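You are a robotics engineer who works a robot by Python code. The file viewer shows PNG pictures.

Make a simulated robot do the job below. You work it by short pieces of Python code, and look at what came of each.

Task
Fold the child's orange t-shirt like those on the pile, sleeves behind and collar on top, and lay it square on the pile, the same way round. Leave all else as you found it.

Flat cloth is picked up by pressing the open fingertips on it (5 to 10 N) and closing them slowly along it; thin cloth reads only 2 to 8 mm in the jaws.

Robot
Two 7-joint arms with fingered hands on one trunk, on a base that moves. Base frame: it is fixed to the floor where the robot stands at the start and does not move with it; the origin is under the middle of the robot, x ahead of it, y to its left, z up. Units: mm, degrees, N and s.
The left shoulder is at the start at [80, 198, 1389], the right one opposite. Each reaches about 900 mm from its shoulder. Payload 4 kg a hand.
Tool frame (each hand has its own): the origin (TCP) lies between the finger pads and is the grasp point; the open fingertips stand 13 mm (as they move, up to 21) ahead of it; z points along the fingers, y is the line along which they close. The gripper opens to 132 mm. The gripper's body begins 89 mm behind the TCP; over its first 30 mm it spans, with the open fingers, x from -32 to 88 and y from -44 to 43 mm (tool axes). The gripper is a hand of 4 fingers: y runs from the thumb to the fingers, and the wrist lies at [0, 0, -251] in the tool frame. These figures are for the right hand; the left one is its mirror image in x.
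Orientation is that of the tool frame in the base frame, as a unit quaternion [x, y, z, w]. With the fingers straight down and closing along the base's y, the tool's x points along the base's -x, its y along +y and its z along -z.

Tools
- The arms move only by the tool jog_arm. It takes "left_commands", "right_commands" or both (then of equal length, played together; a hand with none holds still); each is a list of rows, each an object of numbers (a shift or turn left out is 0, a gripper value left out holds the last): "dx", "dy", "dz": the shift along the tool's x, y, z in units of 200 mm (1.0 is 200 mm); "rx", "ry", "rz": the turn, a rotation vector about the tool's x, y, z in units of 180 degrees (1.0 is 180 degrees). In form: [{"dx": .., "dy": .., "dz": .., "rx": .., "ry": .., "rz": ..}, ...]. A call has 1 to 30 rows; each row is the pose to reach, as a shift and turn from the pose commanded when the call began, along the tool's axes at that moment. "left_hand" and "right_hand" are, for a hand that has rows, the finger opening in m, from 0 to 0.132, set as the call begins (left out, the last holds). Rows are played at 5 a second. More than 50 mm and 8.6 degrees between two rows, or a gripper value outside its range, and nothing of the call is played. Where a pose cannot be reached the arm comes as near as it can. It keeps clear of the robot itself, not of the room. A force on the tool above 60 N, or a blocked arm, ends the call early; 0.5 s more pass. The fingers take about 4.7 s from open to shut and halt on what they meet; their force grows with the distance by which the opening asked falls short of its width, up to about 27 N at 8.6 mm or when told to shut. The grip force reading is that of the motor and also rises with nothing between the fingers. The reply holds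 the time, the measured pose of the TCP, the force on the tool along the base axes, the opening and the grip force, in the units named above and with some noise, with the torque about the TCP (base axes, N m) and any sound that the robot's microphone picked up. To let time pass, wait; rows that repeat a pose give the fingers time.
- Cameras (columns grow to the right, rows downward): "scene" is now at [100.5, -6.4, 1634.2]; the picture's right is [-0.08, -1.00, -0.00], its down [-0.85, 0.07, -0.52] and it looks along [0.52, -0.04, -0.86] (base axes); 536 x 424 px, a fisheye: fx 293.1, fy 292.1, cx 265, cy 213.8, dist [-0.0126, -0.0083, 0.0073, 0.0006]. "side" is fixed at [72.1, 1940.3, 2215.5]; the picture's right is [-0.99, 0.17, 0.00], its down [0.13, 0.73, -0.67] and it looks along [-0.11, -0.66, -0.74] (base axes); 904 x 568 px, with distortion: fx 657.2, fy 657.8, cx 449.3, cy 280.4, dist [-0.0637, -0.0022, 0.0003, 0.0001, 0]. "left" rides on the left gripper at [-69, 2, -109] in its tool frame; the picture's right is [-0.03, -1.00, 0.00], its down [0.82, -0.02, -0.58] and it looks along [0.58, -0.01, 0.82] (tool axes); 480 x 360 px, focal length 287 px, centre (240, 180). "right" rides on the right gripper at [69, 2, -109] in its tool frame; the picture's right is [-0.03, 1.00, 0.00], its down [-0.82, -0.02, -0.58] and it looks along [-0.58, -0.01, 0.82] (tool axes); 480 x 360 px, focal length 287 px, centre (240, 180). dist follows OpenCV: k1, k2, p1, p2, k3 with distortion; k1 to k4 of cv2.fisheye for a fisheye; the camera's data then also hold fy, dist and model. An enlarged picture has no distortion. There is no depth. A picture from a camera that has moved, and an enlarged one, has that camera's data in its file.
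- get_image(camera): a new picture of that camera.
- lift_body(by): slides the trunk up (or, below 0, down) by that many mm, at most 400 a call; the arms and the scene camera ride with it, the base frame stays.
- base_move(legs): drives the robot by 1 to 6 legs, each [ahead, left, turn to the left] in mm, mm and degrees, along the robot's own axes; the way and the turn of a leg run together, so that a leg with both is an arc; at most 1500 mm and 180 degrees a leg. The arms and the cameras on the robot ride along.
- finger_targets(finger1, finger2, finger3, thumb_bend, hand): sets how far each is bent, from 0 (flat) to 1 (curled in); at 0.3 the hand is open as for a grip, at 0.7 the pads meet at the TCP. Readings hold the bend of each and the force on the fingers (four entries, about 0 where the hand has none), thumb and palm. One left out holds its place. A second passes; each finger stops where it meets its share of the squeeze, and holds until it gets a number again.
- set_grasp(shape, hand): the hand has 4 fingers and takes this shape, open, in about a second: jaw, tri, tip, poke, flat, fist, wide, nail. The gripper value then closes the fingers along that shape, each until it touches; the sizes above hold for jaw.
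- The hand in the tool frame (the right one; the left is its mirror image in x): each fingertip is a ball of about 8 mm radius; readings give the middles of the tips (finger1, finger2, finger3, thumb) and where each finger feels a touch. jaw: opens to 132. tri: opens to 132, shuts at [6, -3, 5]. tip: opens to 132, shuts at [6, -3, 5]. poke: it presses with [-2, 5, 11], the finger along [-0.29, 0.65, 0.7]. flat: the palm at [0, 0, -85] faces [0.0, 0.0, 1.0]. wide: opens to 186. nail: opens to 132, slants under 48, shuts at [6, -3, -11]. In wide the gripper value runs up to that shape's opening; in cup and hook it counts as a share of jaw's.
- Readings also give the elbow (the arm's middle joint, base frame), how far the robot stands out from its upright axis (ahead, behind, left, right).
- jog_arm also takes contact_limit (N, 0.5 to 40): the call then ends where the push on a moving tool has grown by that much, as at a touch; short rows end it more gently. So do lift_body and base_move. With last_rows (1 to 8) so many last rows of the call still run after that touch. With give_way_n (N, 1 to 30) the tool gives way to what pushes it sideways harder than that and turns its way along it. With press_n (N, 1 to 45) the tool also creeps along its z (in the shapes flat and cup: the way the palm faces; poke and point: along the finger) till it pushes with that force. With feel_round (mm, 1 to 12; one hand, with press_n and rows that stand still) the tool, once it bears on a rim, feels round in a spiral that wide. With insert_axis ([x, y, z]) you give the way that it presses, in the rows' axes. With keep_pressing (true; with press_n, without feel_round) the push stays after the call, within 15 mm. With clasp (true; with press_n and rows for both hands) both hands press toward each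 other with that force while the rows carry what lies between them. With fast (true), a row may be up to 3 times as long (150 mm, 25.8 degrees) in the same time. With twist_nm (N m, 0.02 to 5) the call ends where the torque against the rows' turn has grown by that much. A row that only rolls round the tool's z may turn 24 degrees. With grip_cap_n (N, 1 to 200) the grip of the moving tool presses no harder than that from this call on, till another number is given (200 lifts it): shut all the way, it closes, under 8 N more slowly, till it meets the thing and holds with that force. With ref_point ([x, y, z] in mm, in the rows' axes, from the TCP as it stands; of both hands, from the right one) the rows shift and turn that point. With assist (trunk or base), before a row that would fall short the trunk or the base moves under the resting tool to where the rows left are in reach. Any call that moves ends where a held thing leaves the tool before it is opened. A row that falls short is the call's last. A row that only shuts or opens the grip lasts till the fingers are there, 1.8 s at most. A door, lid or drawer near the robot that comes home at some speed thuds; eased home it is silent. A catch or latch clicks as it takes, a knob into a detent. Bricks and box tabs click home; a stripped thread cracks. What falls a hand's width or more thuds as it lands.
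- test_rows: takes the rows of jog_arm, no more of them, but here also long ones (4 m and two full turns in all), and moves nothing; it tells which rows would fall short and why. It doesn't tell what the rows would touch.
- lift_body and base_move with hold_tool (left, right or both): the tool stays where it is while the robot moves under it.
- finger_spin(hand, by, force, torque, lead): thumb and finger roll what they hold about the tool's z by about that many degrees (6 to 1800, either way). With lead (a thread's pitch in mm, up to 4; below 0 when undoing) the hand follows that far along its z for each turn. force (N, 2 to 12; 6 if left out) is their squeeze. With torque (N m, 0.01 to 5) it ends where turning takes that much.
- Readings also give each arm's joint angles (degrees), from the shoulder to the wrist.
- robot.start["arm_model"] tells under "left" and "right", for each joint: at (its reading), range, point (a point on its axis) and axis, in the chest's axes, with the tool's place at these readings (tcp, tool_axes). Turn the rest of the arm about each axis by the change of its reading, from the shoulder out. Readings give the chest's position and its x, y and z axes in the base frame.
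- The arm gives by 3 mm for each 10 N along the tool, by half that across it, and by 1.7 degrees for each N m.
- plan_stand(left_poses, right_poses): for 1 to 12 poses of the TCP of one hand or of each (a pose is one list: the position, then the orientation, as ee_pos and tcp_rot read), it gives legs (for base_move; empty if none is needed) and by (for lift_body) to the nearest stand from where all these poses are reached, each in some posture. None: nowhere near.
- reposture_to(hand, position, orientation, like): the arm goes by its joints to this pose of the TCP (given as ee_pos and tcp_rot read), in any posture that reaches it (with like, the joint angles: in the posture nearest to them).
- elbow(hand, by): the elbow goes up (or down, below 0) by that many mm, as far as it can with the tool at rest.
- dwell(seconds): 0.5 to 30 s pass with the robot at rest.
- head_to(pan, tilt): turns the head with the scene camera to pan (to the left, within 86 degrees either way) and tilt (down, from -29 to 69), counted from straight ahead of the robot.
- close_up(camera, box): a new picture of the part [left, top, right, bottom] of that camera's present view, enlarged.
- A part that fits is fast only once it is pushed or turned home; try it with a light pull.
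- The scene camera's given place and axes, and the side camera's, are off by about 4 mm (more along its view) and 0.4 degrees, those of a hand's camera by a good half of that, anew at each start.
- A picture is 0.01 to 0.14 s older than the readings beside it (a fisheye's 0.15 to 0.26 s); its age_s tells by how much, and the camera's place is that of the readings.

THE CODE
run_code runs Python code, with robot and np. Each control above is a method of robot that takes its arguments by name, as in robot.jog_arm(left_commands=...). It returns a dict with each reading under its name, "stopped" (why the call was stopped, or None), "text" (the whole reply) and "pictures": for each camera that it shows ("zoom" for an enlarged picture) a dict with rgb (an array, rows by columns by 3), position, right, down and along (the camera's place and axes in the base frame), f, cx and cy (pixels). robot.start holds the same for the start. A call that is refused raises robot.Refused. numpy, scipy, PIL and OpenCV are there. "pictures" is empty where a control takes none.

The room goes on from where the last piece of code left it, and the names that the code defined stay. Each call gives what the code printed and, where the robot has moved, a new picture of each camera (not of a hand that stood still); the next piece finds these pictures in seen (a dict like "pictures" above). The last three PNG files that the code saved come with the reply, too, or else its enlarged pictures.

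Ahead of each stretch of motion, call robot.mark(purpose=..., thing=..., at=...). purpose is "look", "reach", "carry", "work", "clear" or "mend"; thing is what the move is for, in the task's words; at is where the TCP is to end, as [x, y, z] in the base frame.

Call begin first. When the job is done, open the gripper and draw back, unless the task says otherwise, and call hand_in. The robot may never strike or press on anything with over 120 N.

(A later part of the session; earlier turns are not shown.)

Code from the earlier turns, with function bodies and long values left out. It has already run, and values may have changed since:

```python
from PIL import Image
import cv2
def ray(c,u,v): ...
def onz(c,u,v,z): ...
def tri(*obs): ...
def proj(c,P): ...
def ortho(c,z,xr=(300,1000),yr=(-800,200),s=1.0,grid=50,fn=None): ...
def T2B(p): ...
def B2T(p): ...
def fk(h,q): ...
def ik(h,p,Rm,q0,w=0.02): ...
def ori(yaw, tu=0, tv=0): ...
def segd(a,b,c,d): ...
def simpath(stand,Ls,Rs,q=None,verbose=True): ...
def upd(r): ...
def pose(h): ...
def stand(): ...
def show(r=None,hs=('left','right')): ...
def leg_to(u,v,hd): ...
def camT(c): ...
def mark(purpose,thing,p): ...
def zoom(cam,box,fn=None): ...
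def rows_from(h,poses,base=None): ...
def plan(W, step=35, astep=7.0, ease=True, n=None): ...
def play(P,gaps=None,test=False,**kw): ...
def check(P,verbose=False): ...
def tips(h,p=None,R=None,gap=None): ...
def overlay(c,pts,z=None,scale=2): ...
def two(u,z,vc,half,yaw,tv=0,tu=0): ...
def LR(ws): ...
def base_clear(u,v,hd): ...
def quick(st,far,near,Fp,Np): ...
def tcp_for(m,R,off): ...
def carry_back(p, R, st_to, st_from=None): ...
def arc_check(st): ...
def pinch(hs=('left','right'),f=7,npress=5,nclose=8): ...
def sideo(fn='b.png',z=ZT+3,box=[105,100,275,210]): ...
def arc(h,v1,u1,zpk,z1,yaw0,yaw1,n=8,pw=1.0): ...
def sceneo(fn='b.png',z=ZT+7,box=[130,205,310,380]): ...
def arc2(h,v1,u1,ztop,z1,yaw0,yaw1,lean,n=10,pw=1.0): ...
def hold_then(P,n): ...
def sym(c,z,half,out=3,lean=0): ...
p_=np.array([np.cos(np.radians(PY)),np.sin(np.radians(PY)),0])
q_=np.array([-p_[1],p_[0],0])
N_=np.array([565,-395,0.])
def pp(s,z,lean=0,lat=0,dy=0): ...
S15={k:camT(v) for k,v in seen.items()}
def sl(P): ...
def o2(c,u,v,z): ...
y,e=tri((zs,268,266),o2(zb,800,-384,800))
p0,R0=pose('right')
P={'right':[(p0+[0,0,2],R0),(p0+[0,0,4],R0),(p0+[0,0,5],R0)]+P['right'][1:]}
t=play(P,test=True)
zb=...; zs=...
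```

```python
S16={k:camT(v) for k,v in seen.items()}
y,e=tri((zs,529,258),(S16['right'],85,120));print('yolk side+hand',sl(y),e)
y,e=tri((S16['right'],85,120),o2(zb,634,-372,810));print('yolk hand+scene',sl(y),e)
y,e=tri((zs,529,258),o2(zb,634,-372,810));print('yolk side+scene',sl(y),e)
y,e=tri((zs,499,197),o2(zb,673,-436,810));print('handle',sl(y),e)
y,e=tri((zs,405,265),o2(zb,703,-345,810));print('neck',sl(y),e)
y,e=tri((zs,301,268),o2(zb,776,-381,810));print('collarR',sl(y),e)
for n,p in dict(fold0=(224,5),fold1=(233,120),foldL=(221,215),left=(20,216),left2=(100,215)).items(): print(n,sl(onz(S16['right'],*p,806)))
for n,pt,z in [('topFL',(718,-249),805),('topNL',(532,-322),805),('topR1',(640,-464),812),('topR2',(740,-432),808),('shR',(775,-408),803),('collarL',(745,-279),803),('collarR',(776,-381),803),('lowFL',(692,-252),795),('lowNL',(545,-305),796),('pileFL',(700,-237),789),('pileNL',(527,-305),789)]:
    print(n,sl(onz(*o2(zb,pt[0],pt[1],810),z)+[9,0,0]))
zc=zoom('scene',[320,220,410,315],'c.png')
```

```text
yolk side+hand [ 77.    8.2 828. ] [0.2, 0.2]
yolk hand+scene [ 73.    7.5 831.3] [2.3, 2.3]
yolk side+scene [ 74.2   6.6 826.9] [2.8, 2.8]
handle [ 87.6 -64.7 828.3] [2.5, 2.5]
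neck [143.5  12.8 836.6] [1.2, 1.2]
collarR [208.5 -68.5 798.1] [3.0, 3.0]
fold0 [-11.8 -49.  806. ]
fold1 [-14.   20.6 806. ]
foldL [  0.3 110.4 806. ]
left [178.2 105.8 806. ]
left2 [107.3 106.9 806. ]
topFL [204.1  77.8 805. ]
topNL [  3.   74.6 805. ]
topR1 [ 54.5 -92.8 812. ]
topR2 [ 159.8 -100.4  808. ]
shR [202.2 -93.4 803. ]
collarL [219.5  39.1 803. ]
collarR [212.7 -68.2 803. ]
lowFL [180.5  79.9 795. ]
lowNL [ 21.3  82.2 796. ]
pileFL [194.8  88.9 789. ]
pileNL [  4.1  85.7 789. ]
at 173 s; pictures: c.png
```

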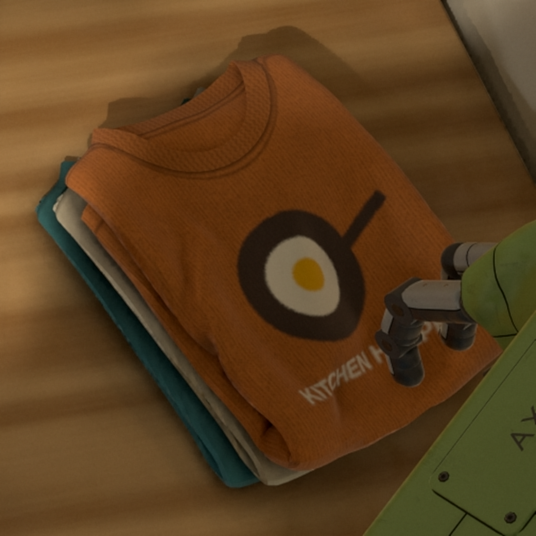

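```python
P=plan({'right':[pp(70,882,lat=-10),pp(112,856,lat=-18)]},step=20)
t=play(P,test=True);print(t[:100])
mark('work','orange t-shirt',pp(112,815,lat=-18)[0])
r=play(P,gaps={'right':50});show(r,('right',))
P=plan({'right':[pp(112,808,lat=-18)]},step=6,ease=False)
r=play(P,contact_limit=10);show(r,('right',))
zs=zoom('side',[170,45,280,125],'a.png')
```

```text
every row is in reach
right fingertips at the last pose, as now bent (base frame): [[537.0, -553.0, 
stopped: None t 175.7
right T [ 677.3 -372.4  856.1] z-axis [0.0, -0.0, -1.0] y-axis [-0.94, -0.35, -0.0] F [0.8, 1.8, 0.9] gap 49.5 grip 0.0 ff [0.0, 0.1, 0.0, 0.0, 0.0, 0.0] q [27.9, -14.7, 34.1, 86.6, 130.2, 134.2, -104.0]
stand [ 325.7   28.2   -5.8 1367. ]
stopped: stopped in row 8 (right hand): the force on the tool changed by as much as was asked; the commanded pose now lies on the row's line, as far along as the tool got t 177.9
right T [ 676.9 -373.3  826.8] z-axis [0.0, -0.0, -1.0] y-axis [-0.94, -0.35, -0.0] F [-0.5, 1.5, 6.0] gap 49.1 grip 0.0 ff [0.0, 0.1, 0.0, 0.1, 0.0, 0.1] q [28.1, -12.9, 29.2, 85.3, 135.3, 126.5, -99.2]
stand [ 325.7   28.2   -5.8 1367. ]
at 178 s; pictures: scene, right, side, a.png
```

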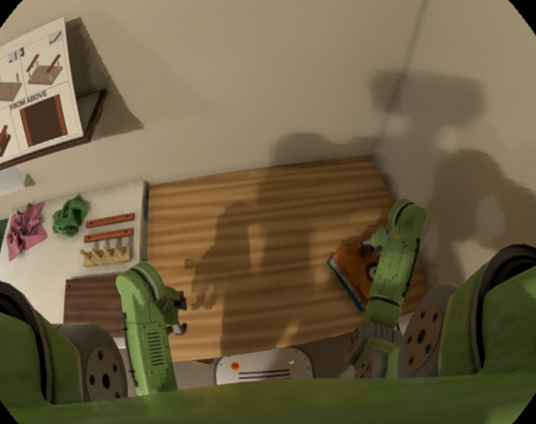

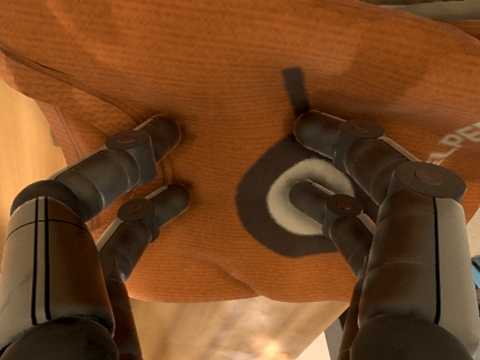

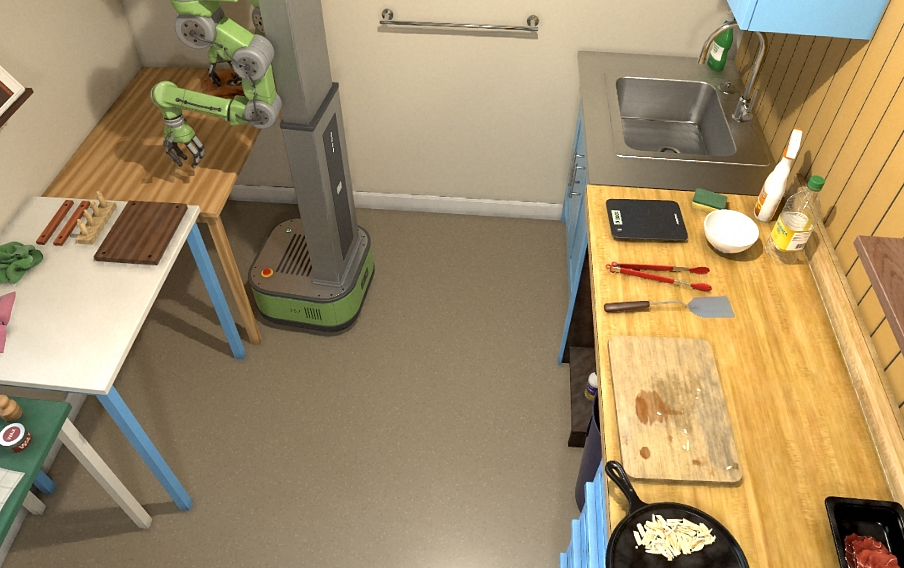

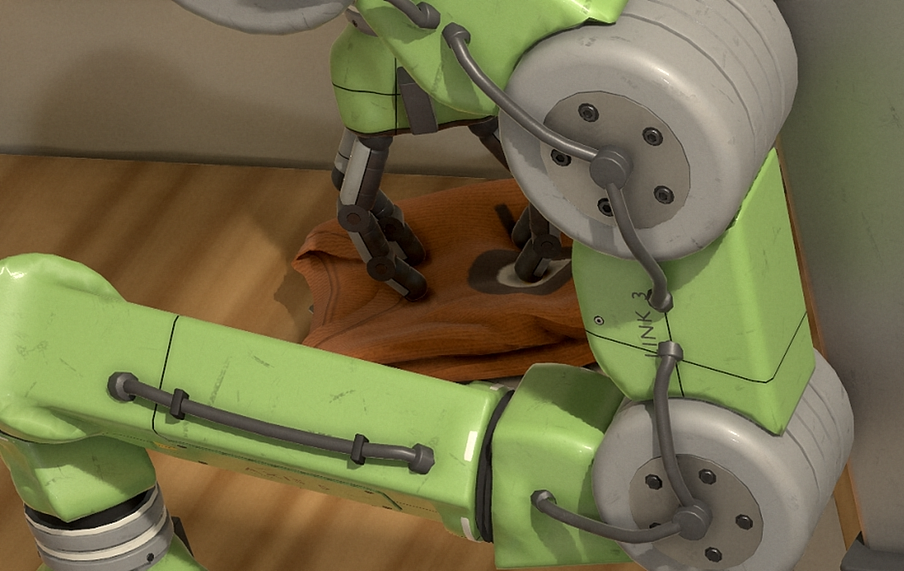

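```python
P=plan({'right':[pp(112,865,lat=-18),pp(105,925,lat=-5)]},step=18)
mark('clear','orange t-shirt',pp(105,925,lat=-5)[0])
r=play(P);show(r,('right',))
zs=zoom('side',[170,45,280,125],'a.png')
cr=camT(robot.get_image(camera='right')['pictures']['right'])
Image.fromarray(cv2.resize(cr['rgb'],None,fx=2,fy=2,interpolation=cv2.INTER_CUBIC)).save('b.png')
```

```text
stopped: None t 179.9
right T [ 665.3 -362.6  923.7] z-axis [-0.0, -0.0, -1.0] y-axis [-0.94, -0.35, 0.0] F [1.5, 0.4, 2.1] gap 49.1 grip 0.1 ff [0.0, 0.0, 0.1, 0.0, 0.1, 0.0] q [27.5, -23.5, 51.5, 86.5, 115.8, 152.6, -117.9]
stand [ 325.7   28.2   -5.8 1367. ]
at 180 s; pictures: scene, right, side, a.png, b.png
```

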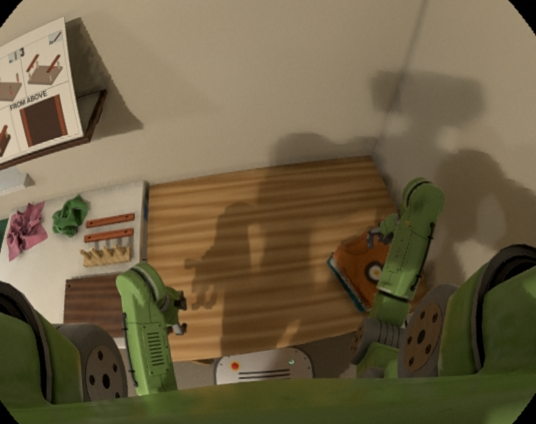

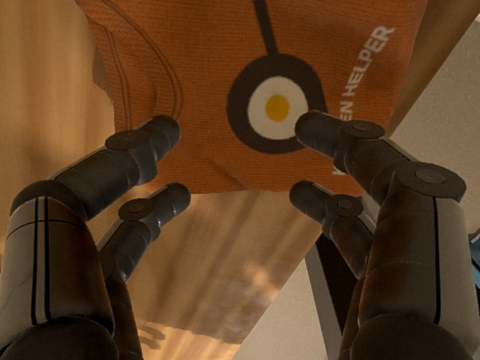

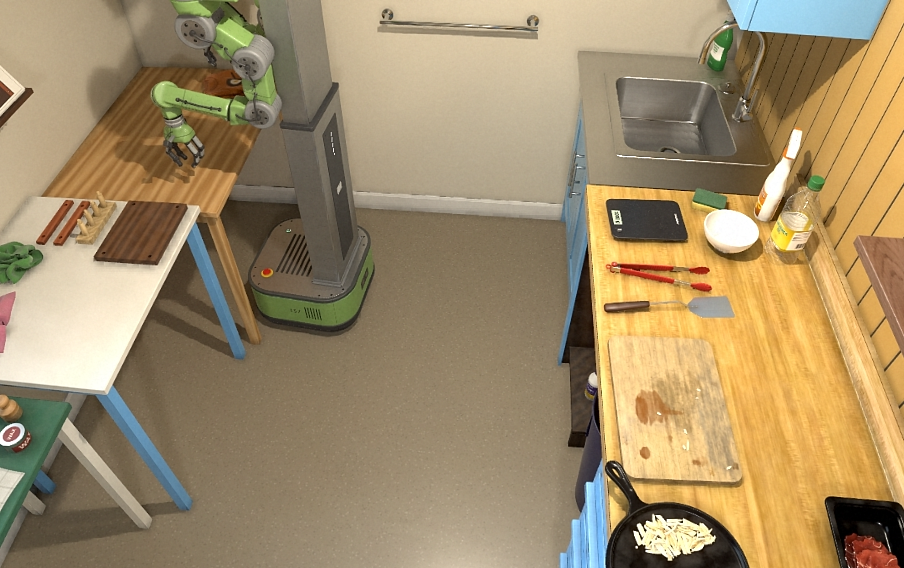

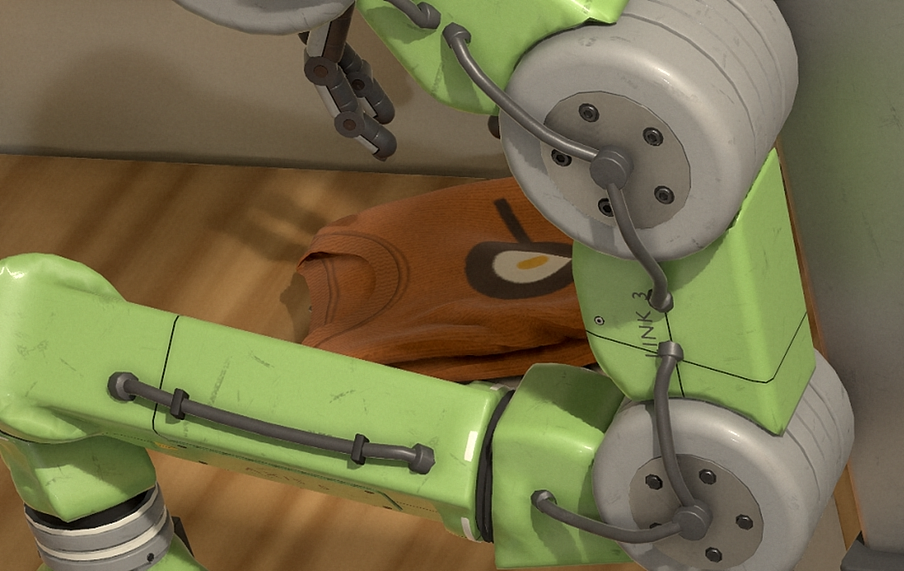

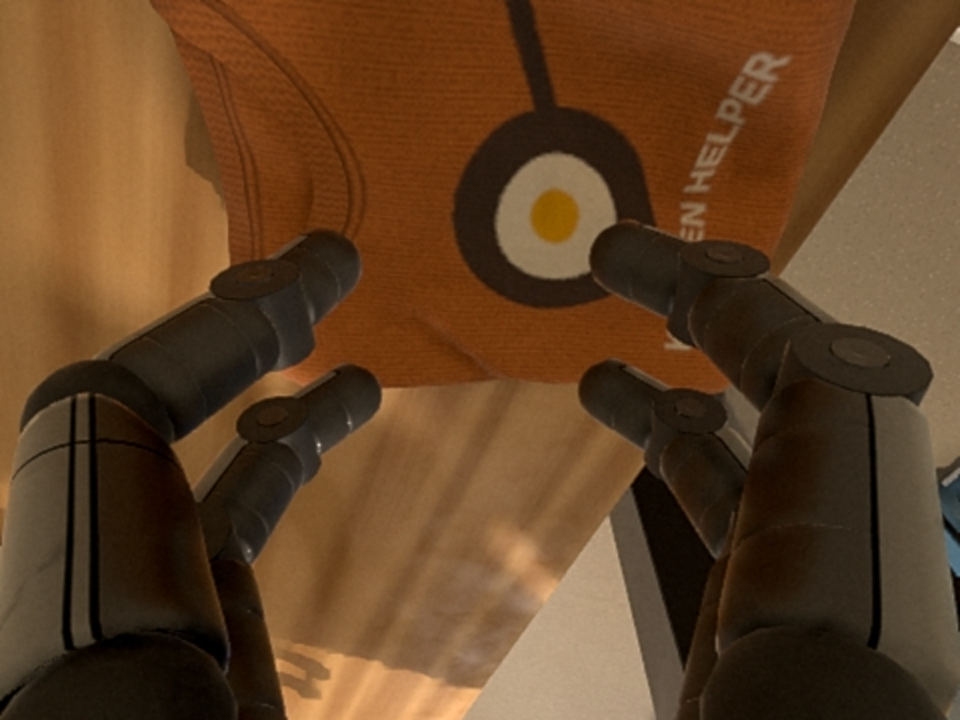

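```python
y,e=tri((zs,533,262),(cr,277,107.5));print('yolk',sl(y),e)
y,e=tri((zs,410,268),(cr,182,92));print('neck',sl(y),e)
```

```text
yolk [ 76.4   7.9 824.8] [1.2, 1.2]
neck [146.   -5.7 824.6] [1.5, 1.5]
at 180 s; pictures: none, as the robot has not moved
```

```python
zr=zoom('right',[160,120,400,240],'a.png')
zs3=zoom('side',[205,62,255,102],'b.png')
zc=zoom('scene',[320,220,400,320],'c.png')
```

```text
at 180 s; pictures: a.png, b.png, c.png
```

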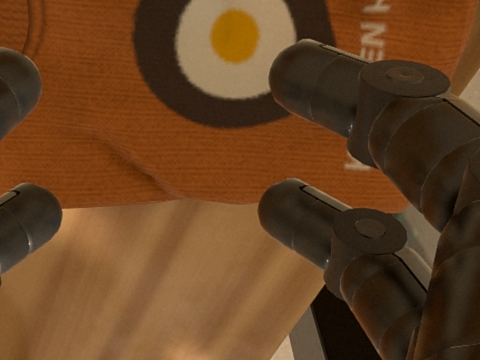

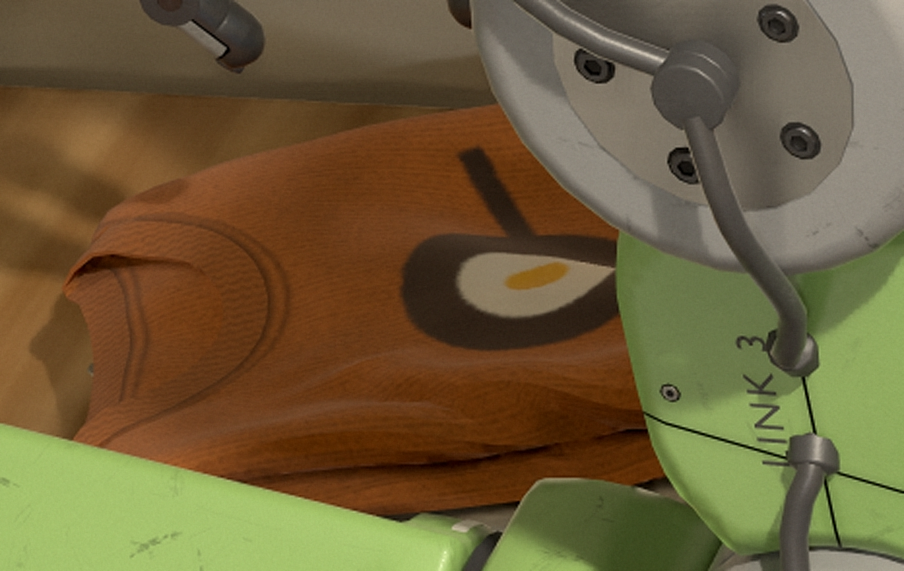

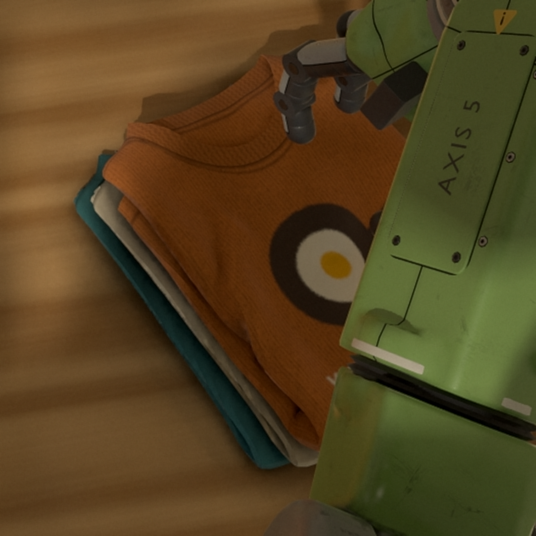

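```python
for n,o in dict(panL=((zs3,500,350),(zr,228,127)),K=((zr,350,167),(zc,330,379)),wrinkle=((zr,180,195),(zc,243,305)),w2=((zr,90,132),(zs3,390,360)),handle=((zs3,470,150),(cr,258,0))).items():
    y,e=tri(*o);print(n,sl(y),e)
```

```text
panL [ 83.1  47.4 826.3] [4.7, 4.7]
K [ 24.9  62.1 834.8] [2.9, 2.9]
wrinkle [ 89.5  74.9 833.6] [9.3, 9.3]
w2 [126.8  46.  827.9] [8.6, 8.6]
handle [ 91.6 -61.5 828.3] [1.3, 1.3]
at 180 s; pictures: none, as the robot has not moved
```

```python
P=plan({'right':[pp(62,880,lat=40),pp(54,853,lat=48)]},step=18)
t=play(P,test=True);print(t[:100])
mark('work','orange t-shirt',pp(54,820,lat=48)[0])
r=play(P);show(r,('right',))
P=plan({'right':[pp(54,810,lat=48)]},step=6,ease=False)
r=play(P,contact_limit=10);show(r,('right',))
P=plan({'right':[pp(54,868,lat=48),pp(70,930,lat=90,dy=-5),((680,-130,950),ori(0))]},step=22)
t=play(P,test=True);print(t[:100])
if t.startswith('every'):
    mark('clear','orange t-shirt',[680,-130,950])
    r=play(P,gaps={'right':100});show(r)
zb=zoom('scene',[310,215,420,325],'c.png')
ortho(zb,810,xr=(490,850),yr=(-560,-190),s=2.3,grid=20,fn='b.png')
zs=zoom('side',[190,55,270,115],'a.png')
```

```text
every row is in reach
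right fingertips at the last pose, as now bent (base frame): [[464.0, -493.0, 
stopped: None t 181.8
right T [ 598.3 -330.7  852.6] z-axis [-0.0, 0.0, -1.0] y-axis [-0.94, -0.35, 0.0] F [1.7, 0.9, 0.8] gap 49.1 grip 0.0 ff [0.0, 0.0, 0.0, 0.1, 0.1, 0.0] q [29.7, -31.3, 35.1, 101.5, 130.5, 133.6, -105.5]
stand [ 325.7   28.2   -5.8 1367. ]
stopped: stopped in row 7 (right hand): the force on the tool changed by as much as was asked; the commanded pose now lies on the row's line, as far along as the tool got t 184.0
right T [ 599.6 -330.9  826.3] z-axis [0.01, -0.0, -1.0] y-axis [-0.94, -0.35, -0.01] F [-1.0, 1.7, 6.4] gap 50.3 grip 0.0 ff [0.1, 0.0, 0.0, 0.0, 0.0, 0.0] q [29.8, -29.4, 30.3, 100.4, 135.7, 125.8, -100.4]
stand [ 325.7   28.2   -5.8 1366.9]
right hand would fall short: row 9, 10, 11, 12, 13, 14, 15, 16 (row 9: the arm would meet the robot'
at 184 s; pictures: scene, right, side, c.png, b.png, a.png
```

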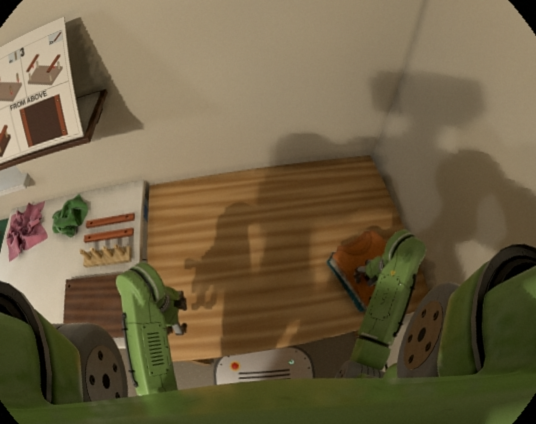

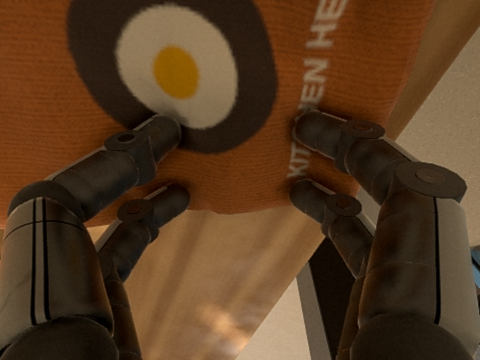

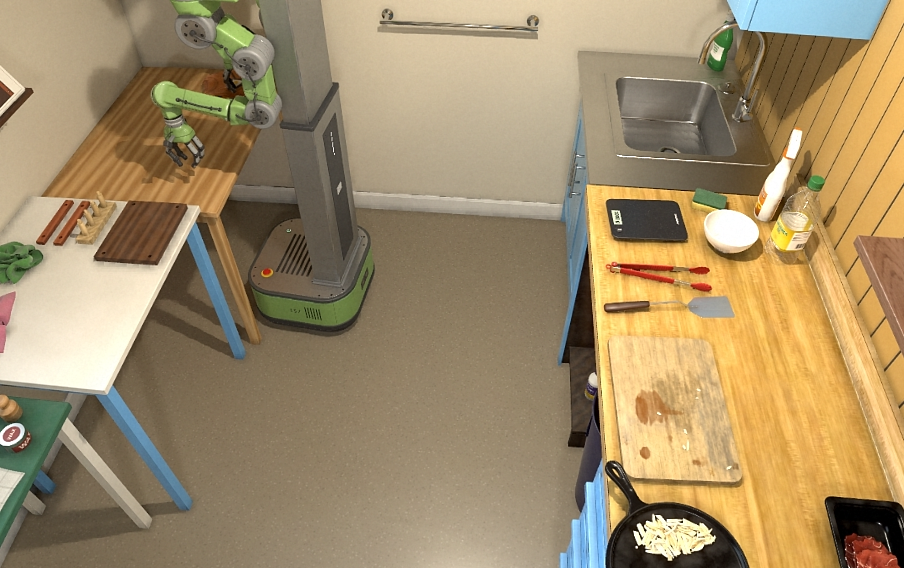

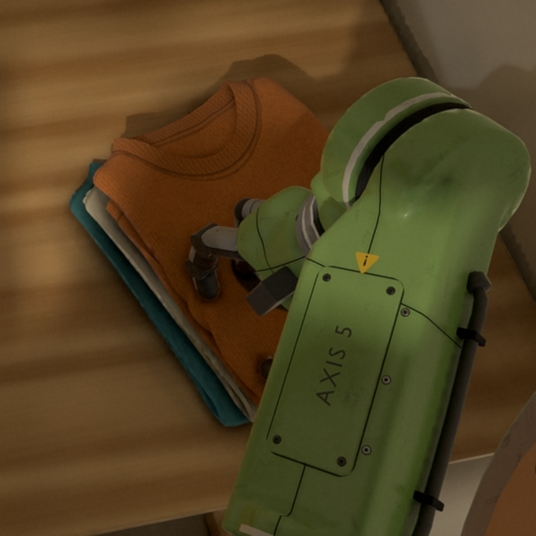

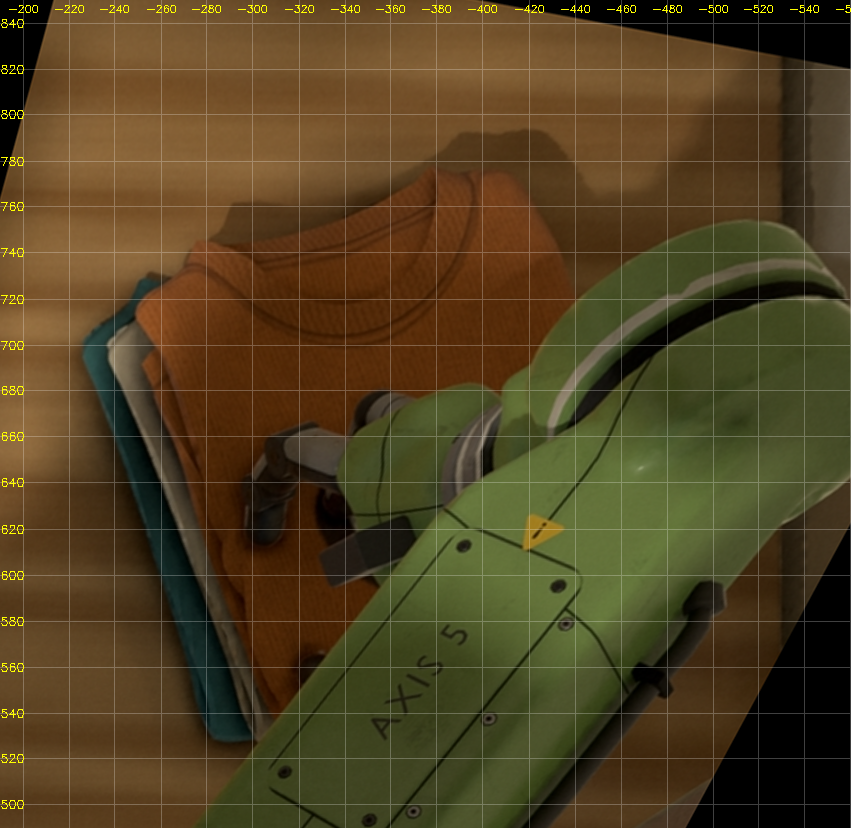

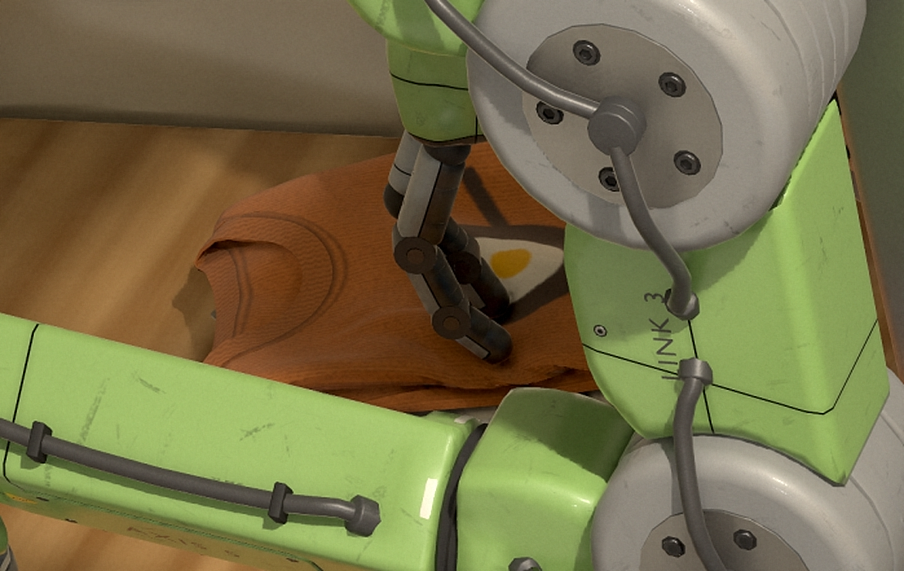

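```python
P=plan({'right':[pp(56,868,lat=48),((690,-275,905),ori(14)),((780,-90,915),ori(0))]},step=22)
check(P);t=play(P,test=True);print(t[:200])
if t.startswith('every'):
    mark('clear','orange t-shirt',[780,-90,915])
    r=play(P,gaps={'right':100});show(r)
zb=zoom('scene',[310,215,420,325],'c.png')
ortho(zb,810,xr=(490,850),yr=(-560,-190),s=2.3,grid=20,fn='b.png')
zs=zoom('side',[190,55,270,115],'a.png')
```

```text
rows 19 ik err 0.0 clr 205 [  5. -52.  42. 113. 133. 130. -52.] [-18.  -1.  30.  85. 116. 153. -52.]
every row is in reach
right fingertips at the last pose, as now bent (base frame): [[694.0, -295.0, 910.0], [703.0, -260.0, 909.0], [767.0, -277.0, 910.0], [758.0, -312.0, 910.0]]
stopped: None t 189.0
left T [602.6 215.3 875.6] z-axis [-0.01, -0.0, -1.0] y-axis [-1.0, 0.09, 0.01] F [-0.1, -0.6, 1.1] gap 32.8 grip 0.1 ff [0.0, 0.1, 0.0, 0.0, 0.0, 0.1] q [5.8, -52.2, 42.0, 113.5, 133.1, 130.2, -52.2]
right T [779.6 -90.9 915. ] z-axis [-0.01, 0.0, -1.0] y-axis [-1.0, -0.01, 0.01] F [1.8, 0.9, 2.4] gap 101.0 grip 0.0 ff [0.0, 0.0, 0.1, 0.1, 0.0, 0.0] q [-17.9, -1.2, 31.5, 84.4, 115.6, 153.5, -52.8]
stand [ 325.7   28.2   -5.8 1367. ]
at 189 s; pictures: scene, right, side, c.png, b.png, a.png
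```

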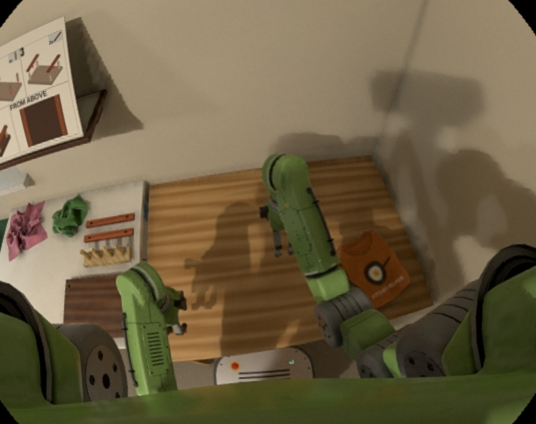

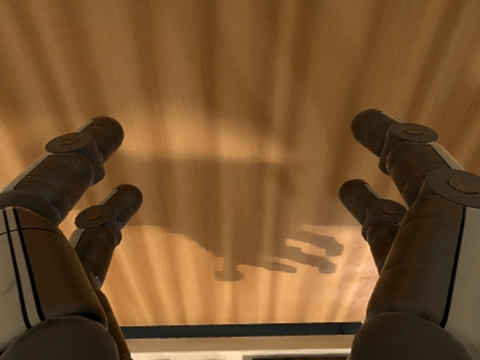

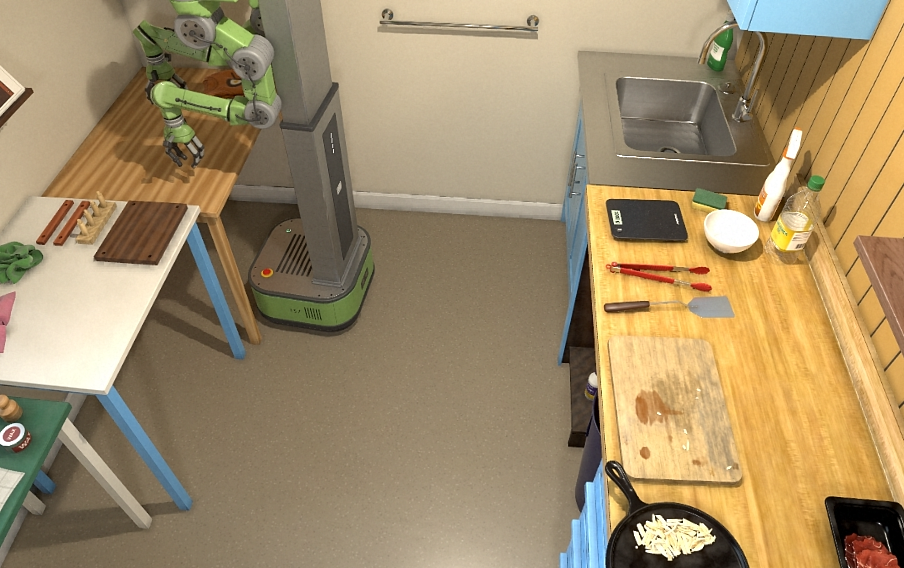

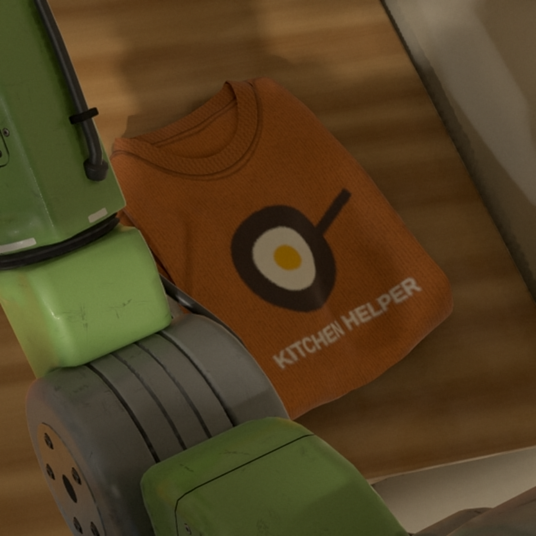

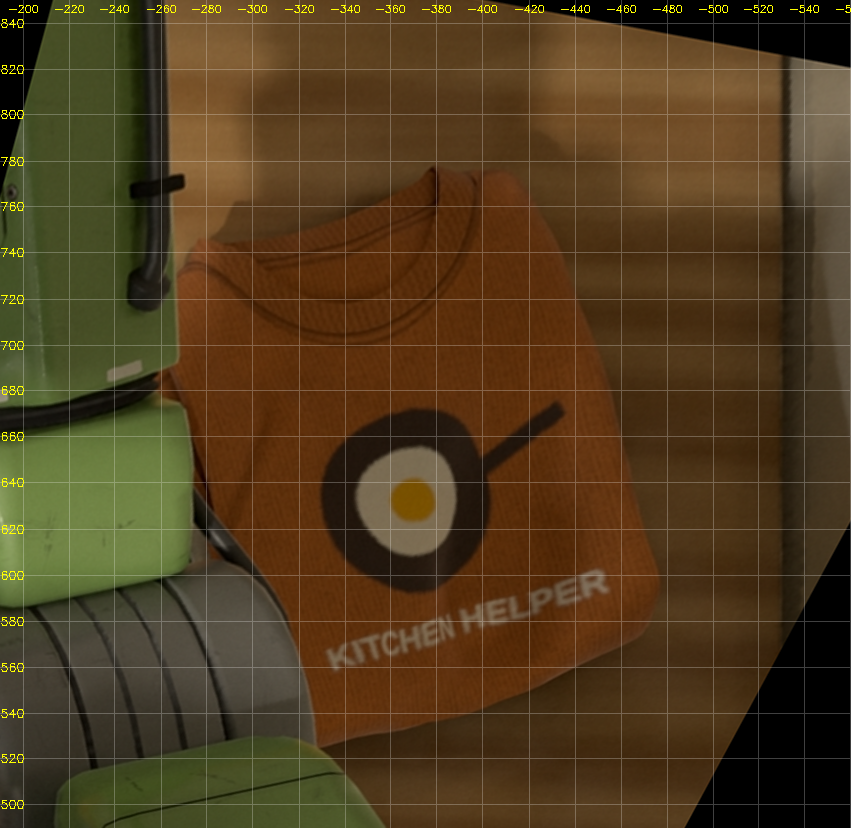

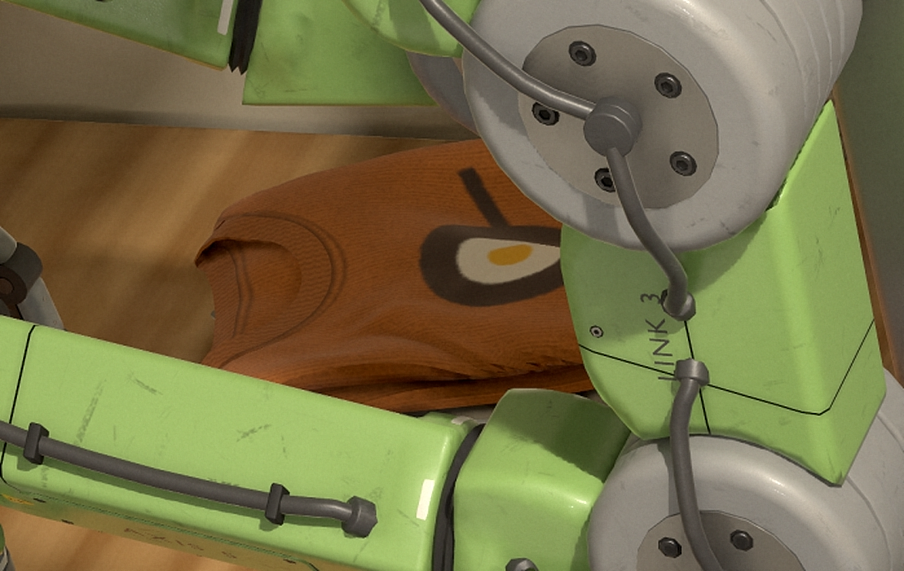

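Request:
hand_in()

```text
Handed in.
```

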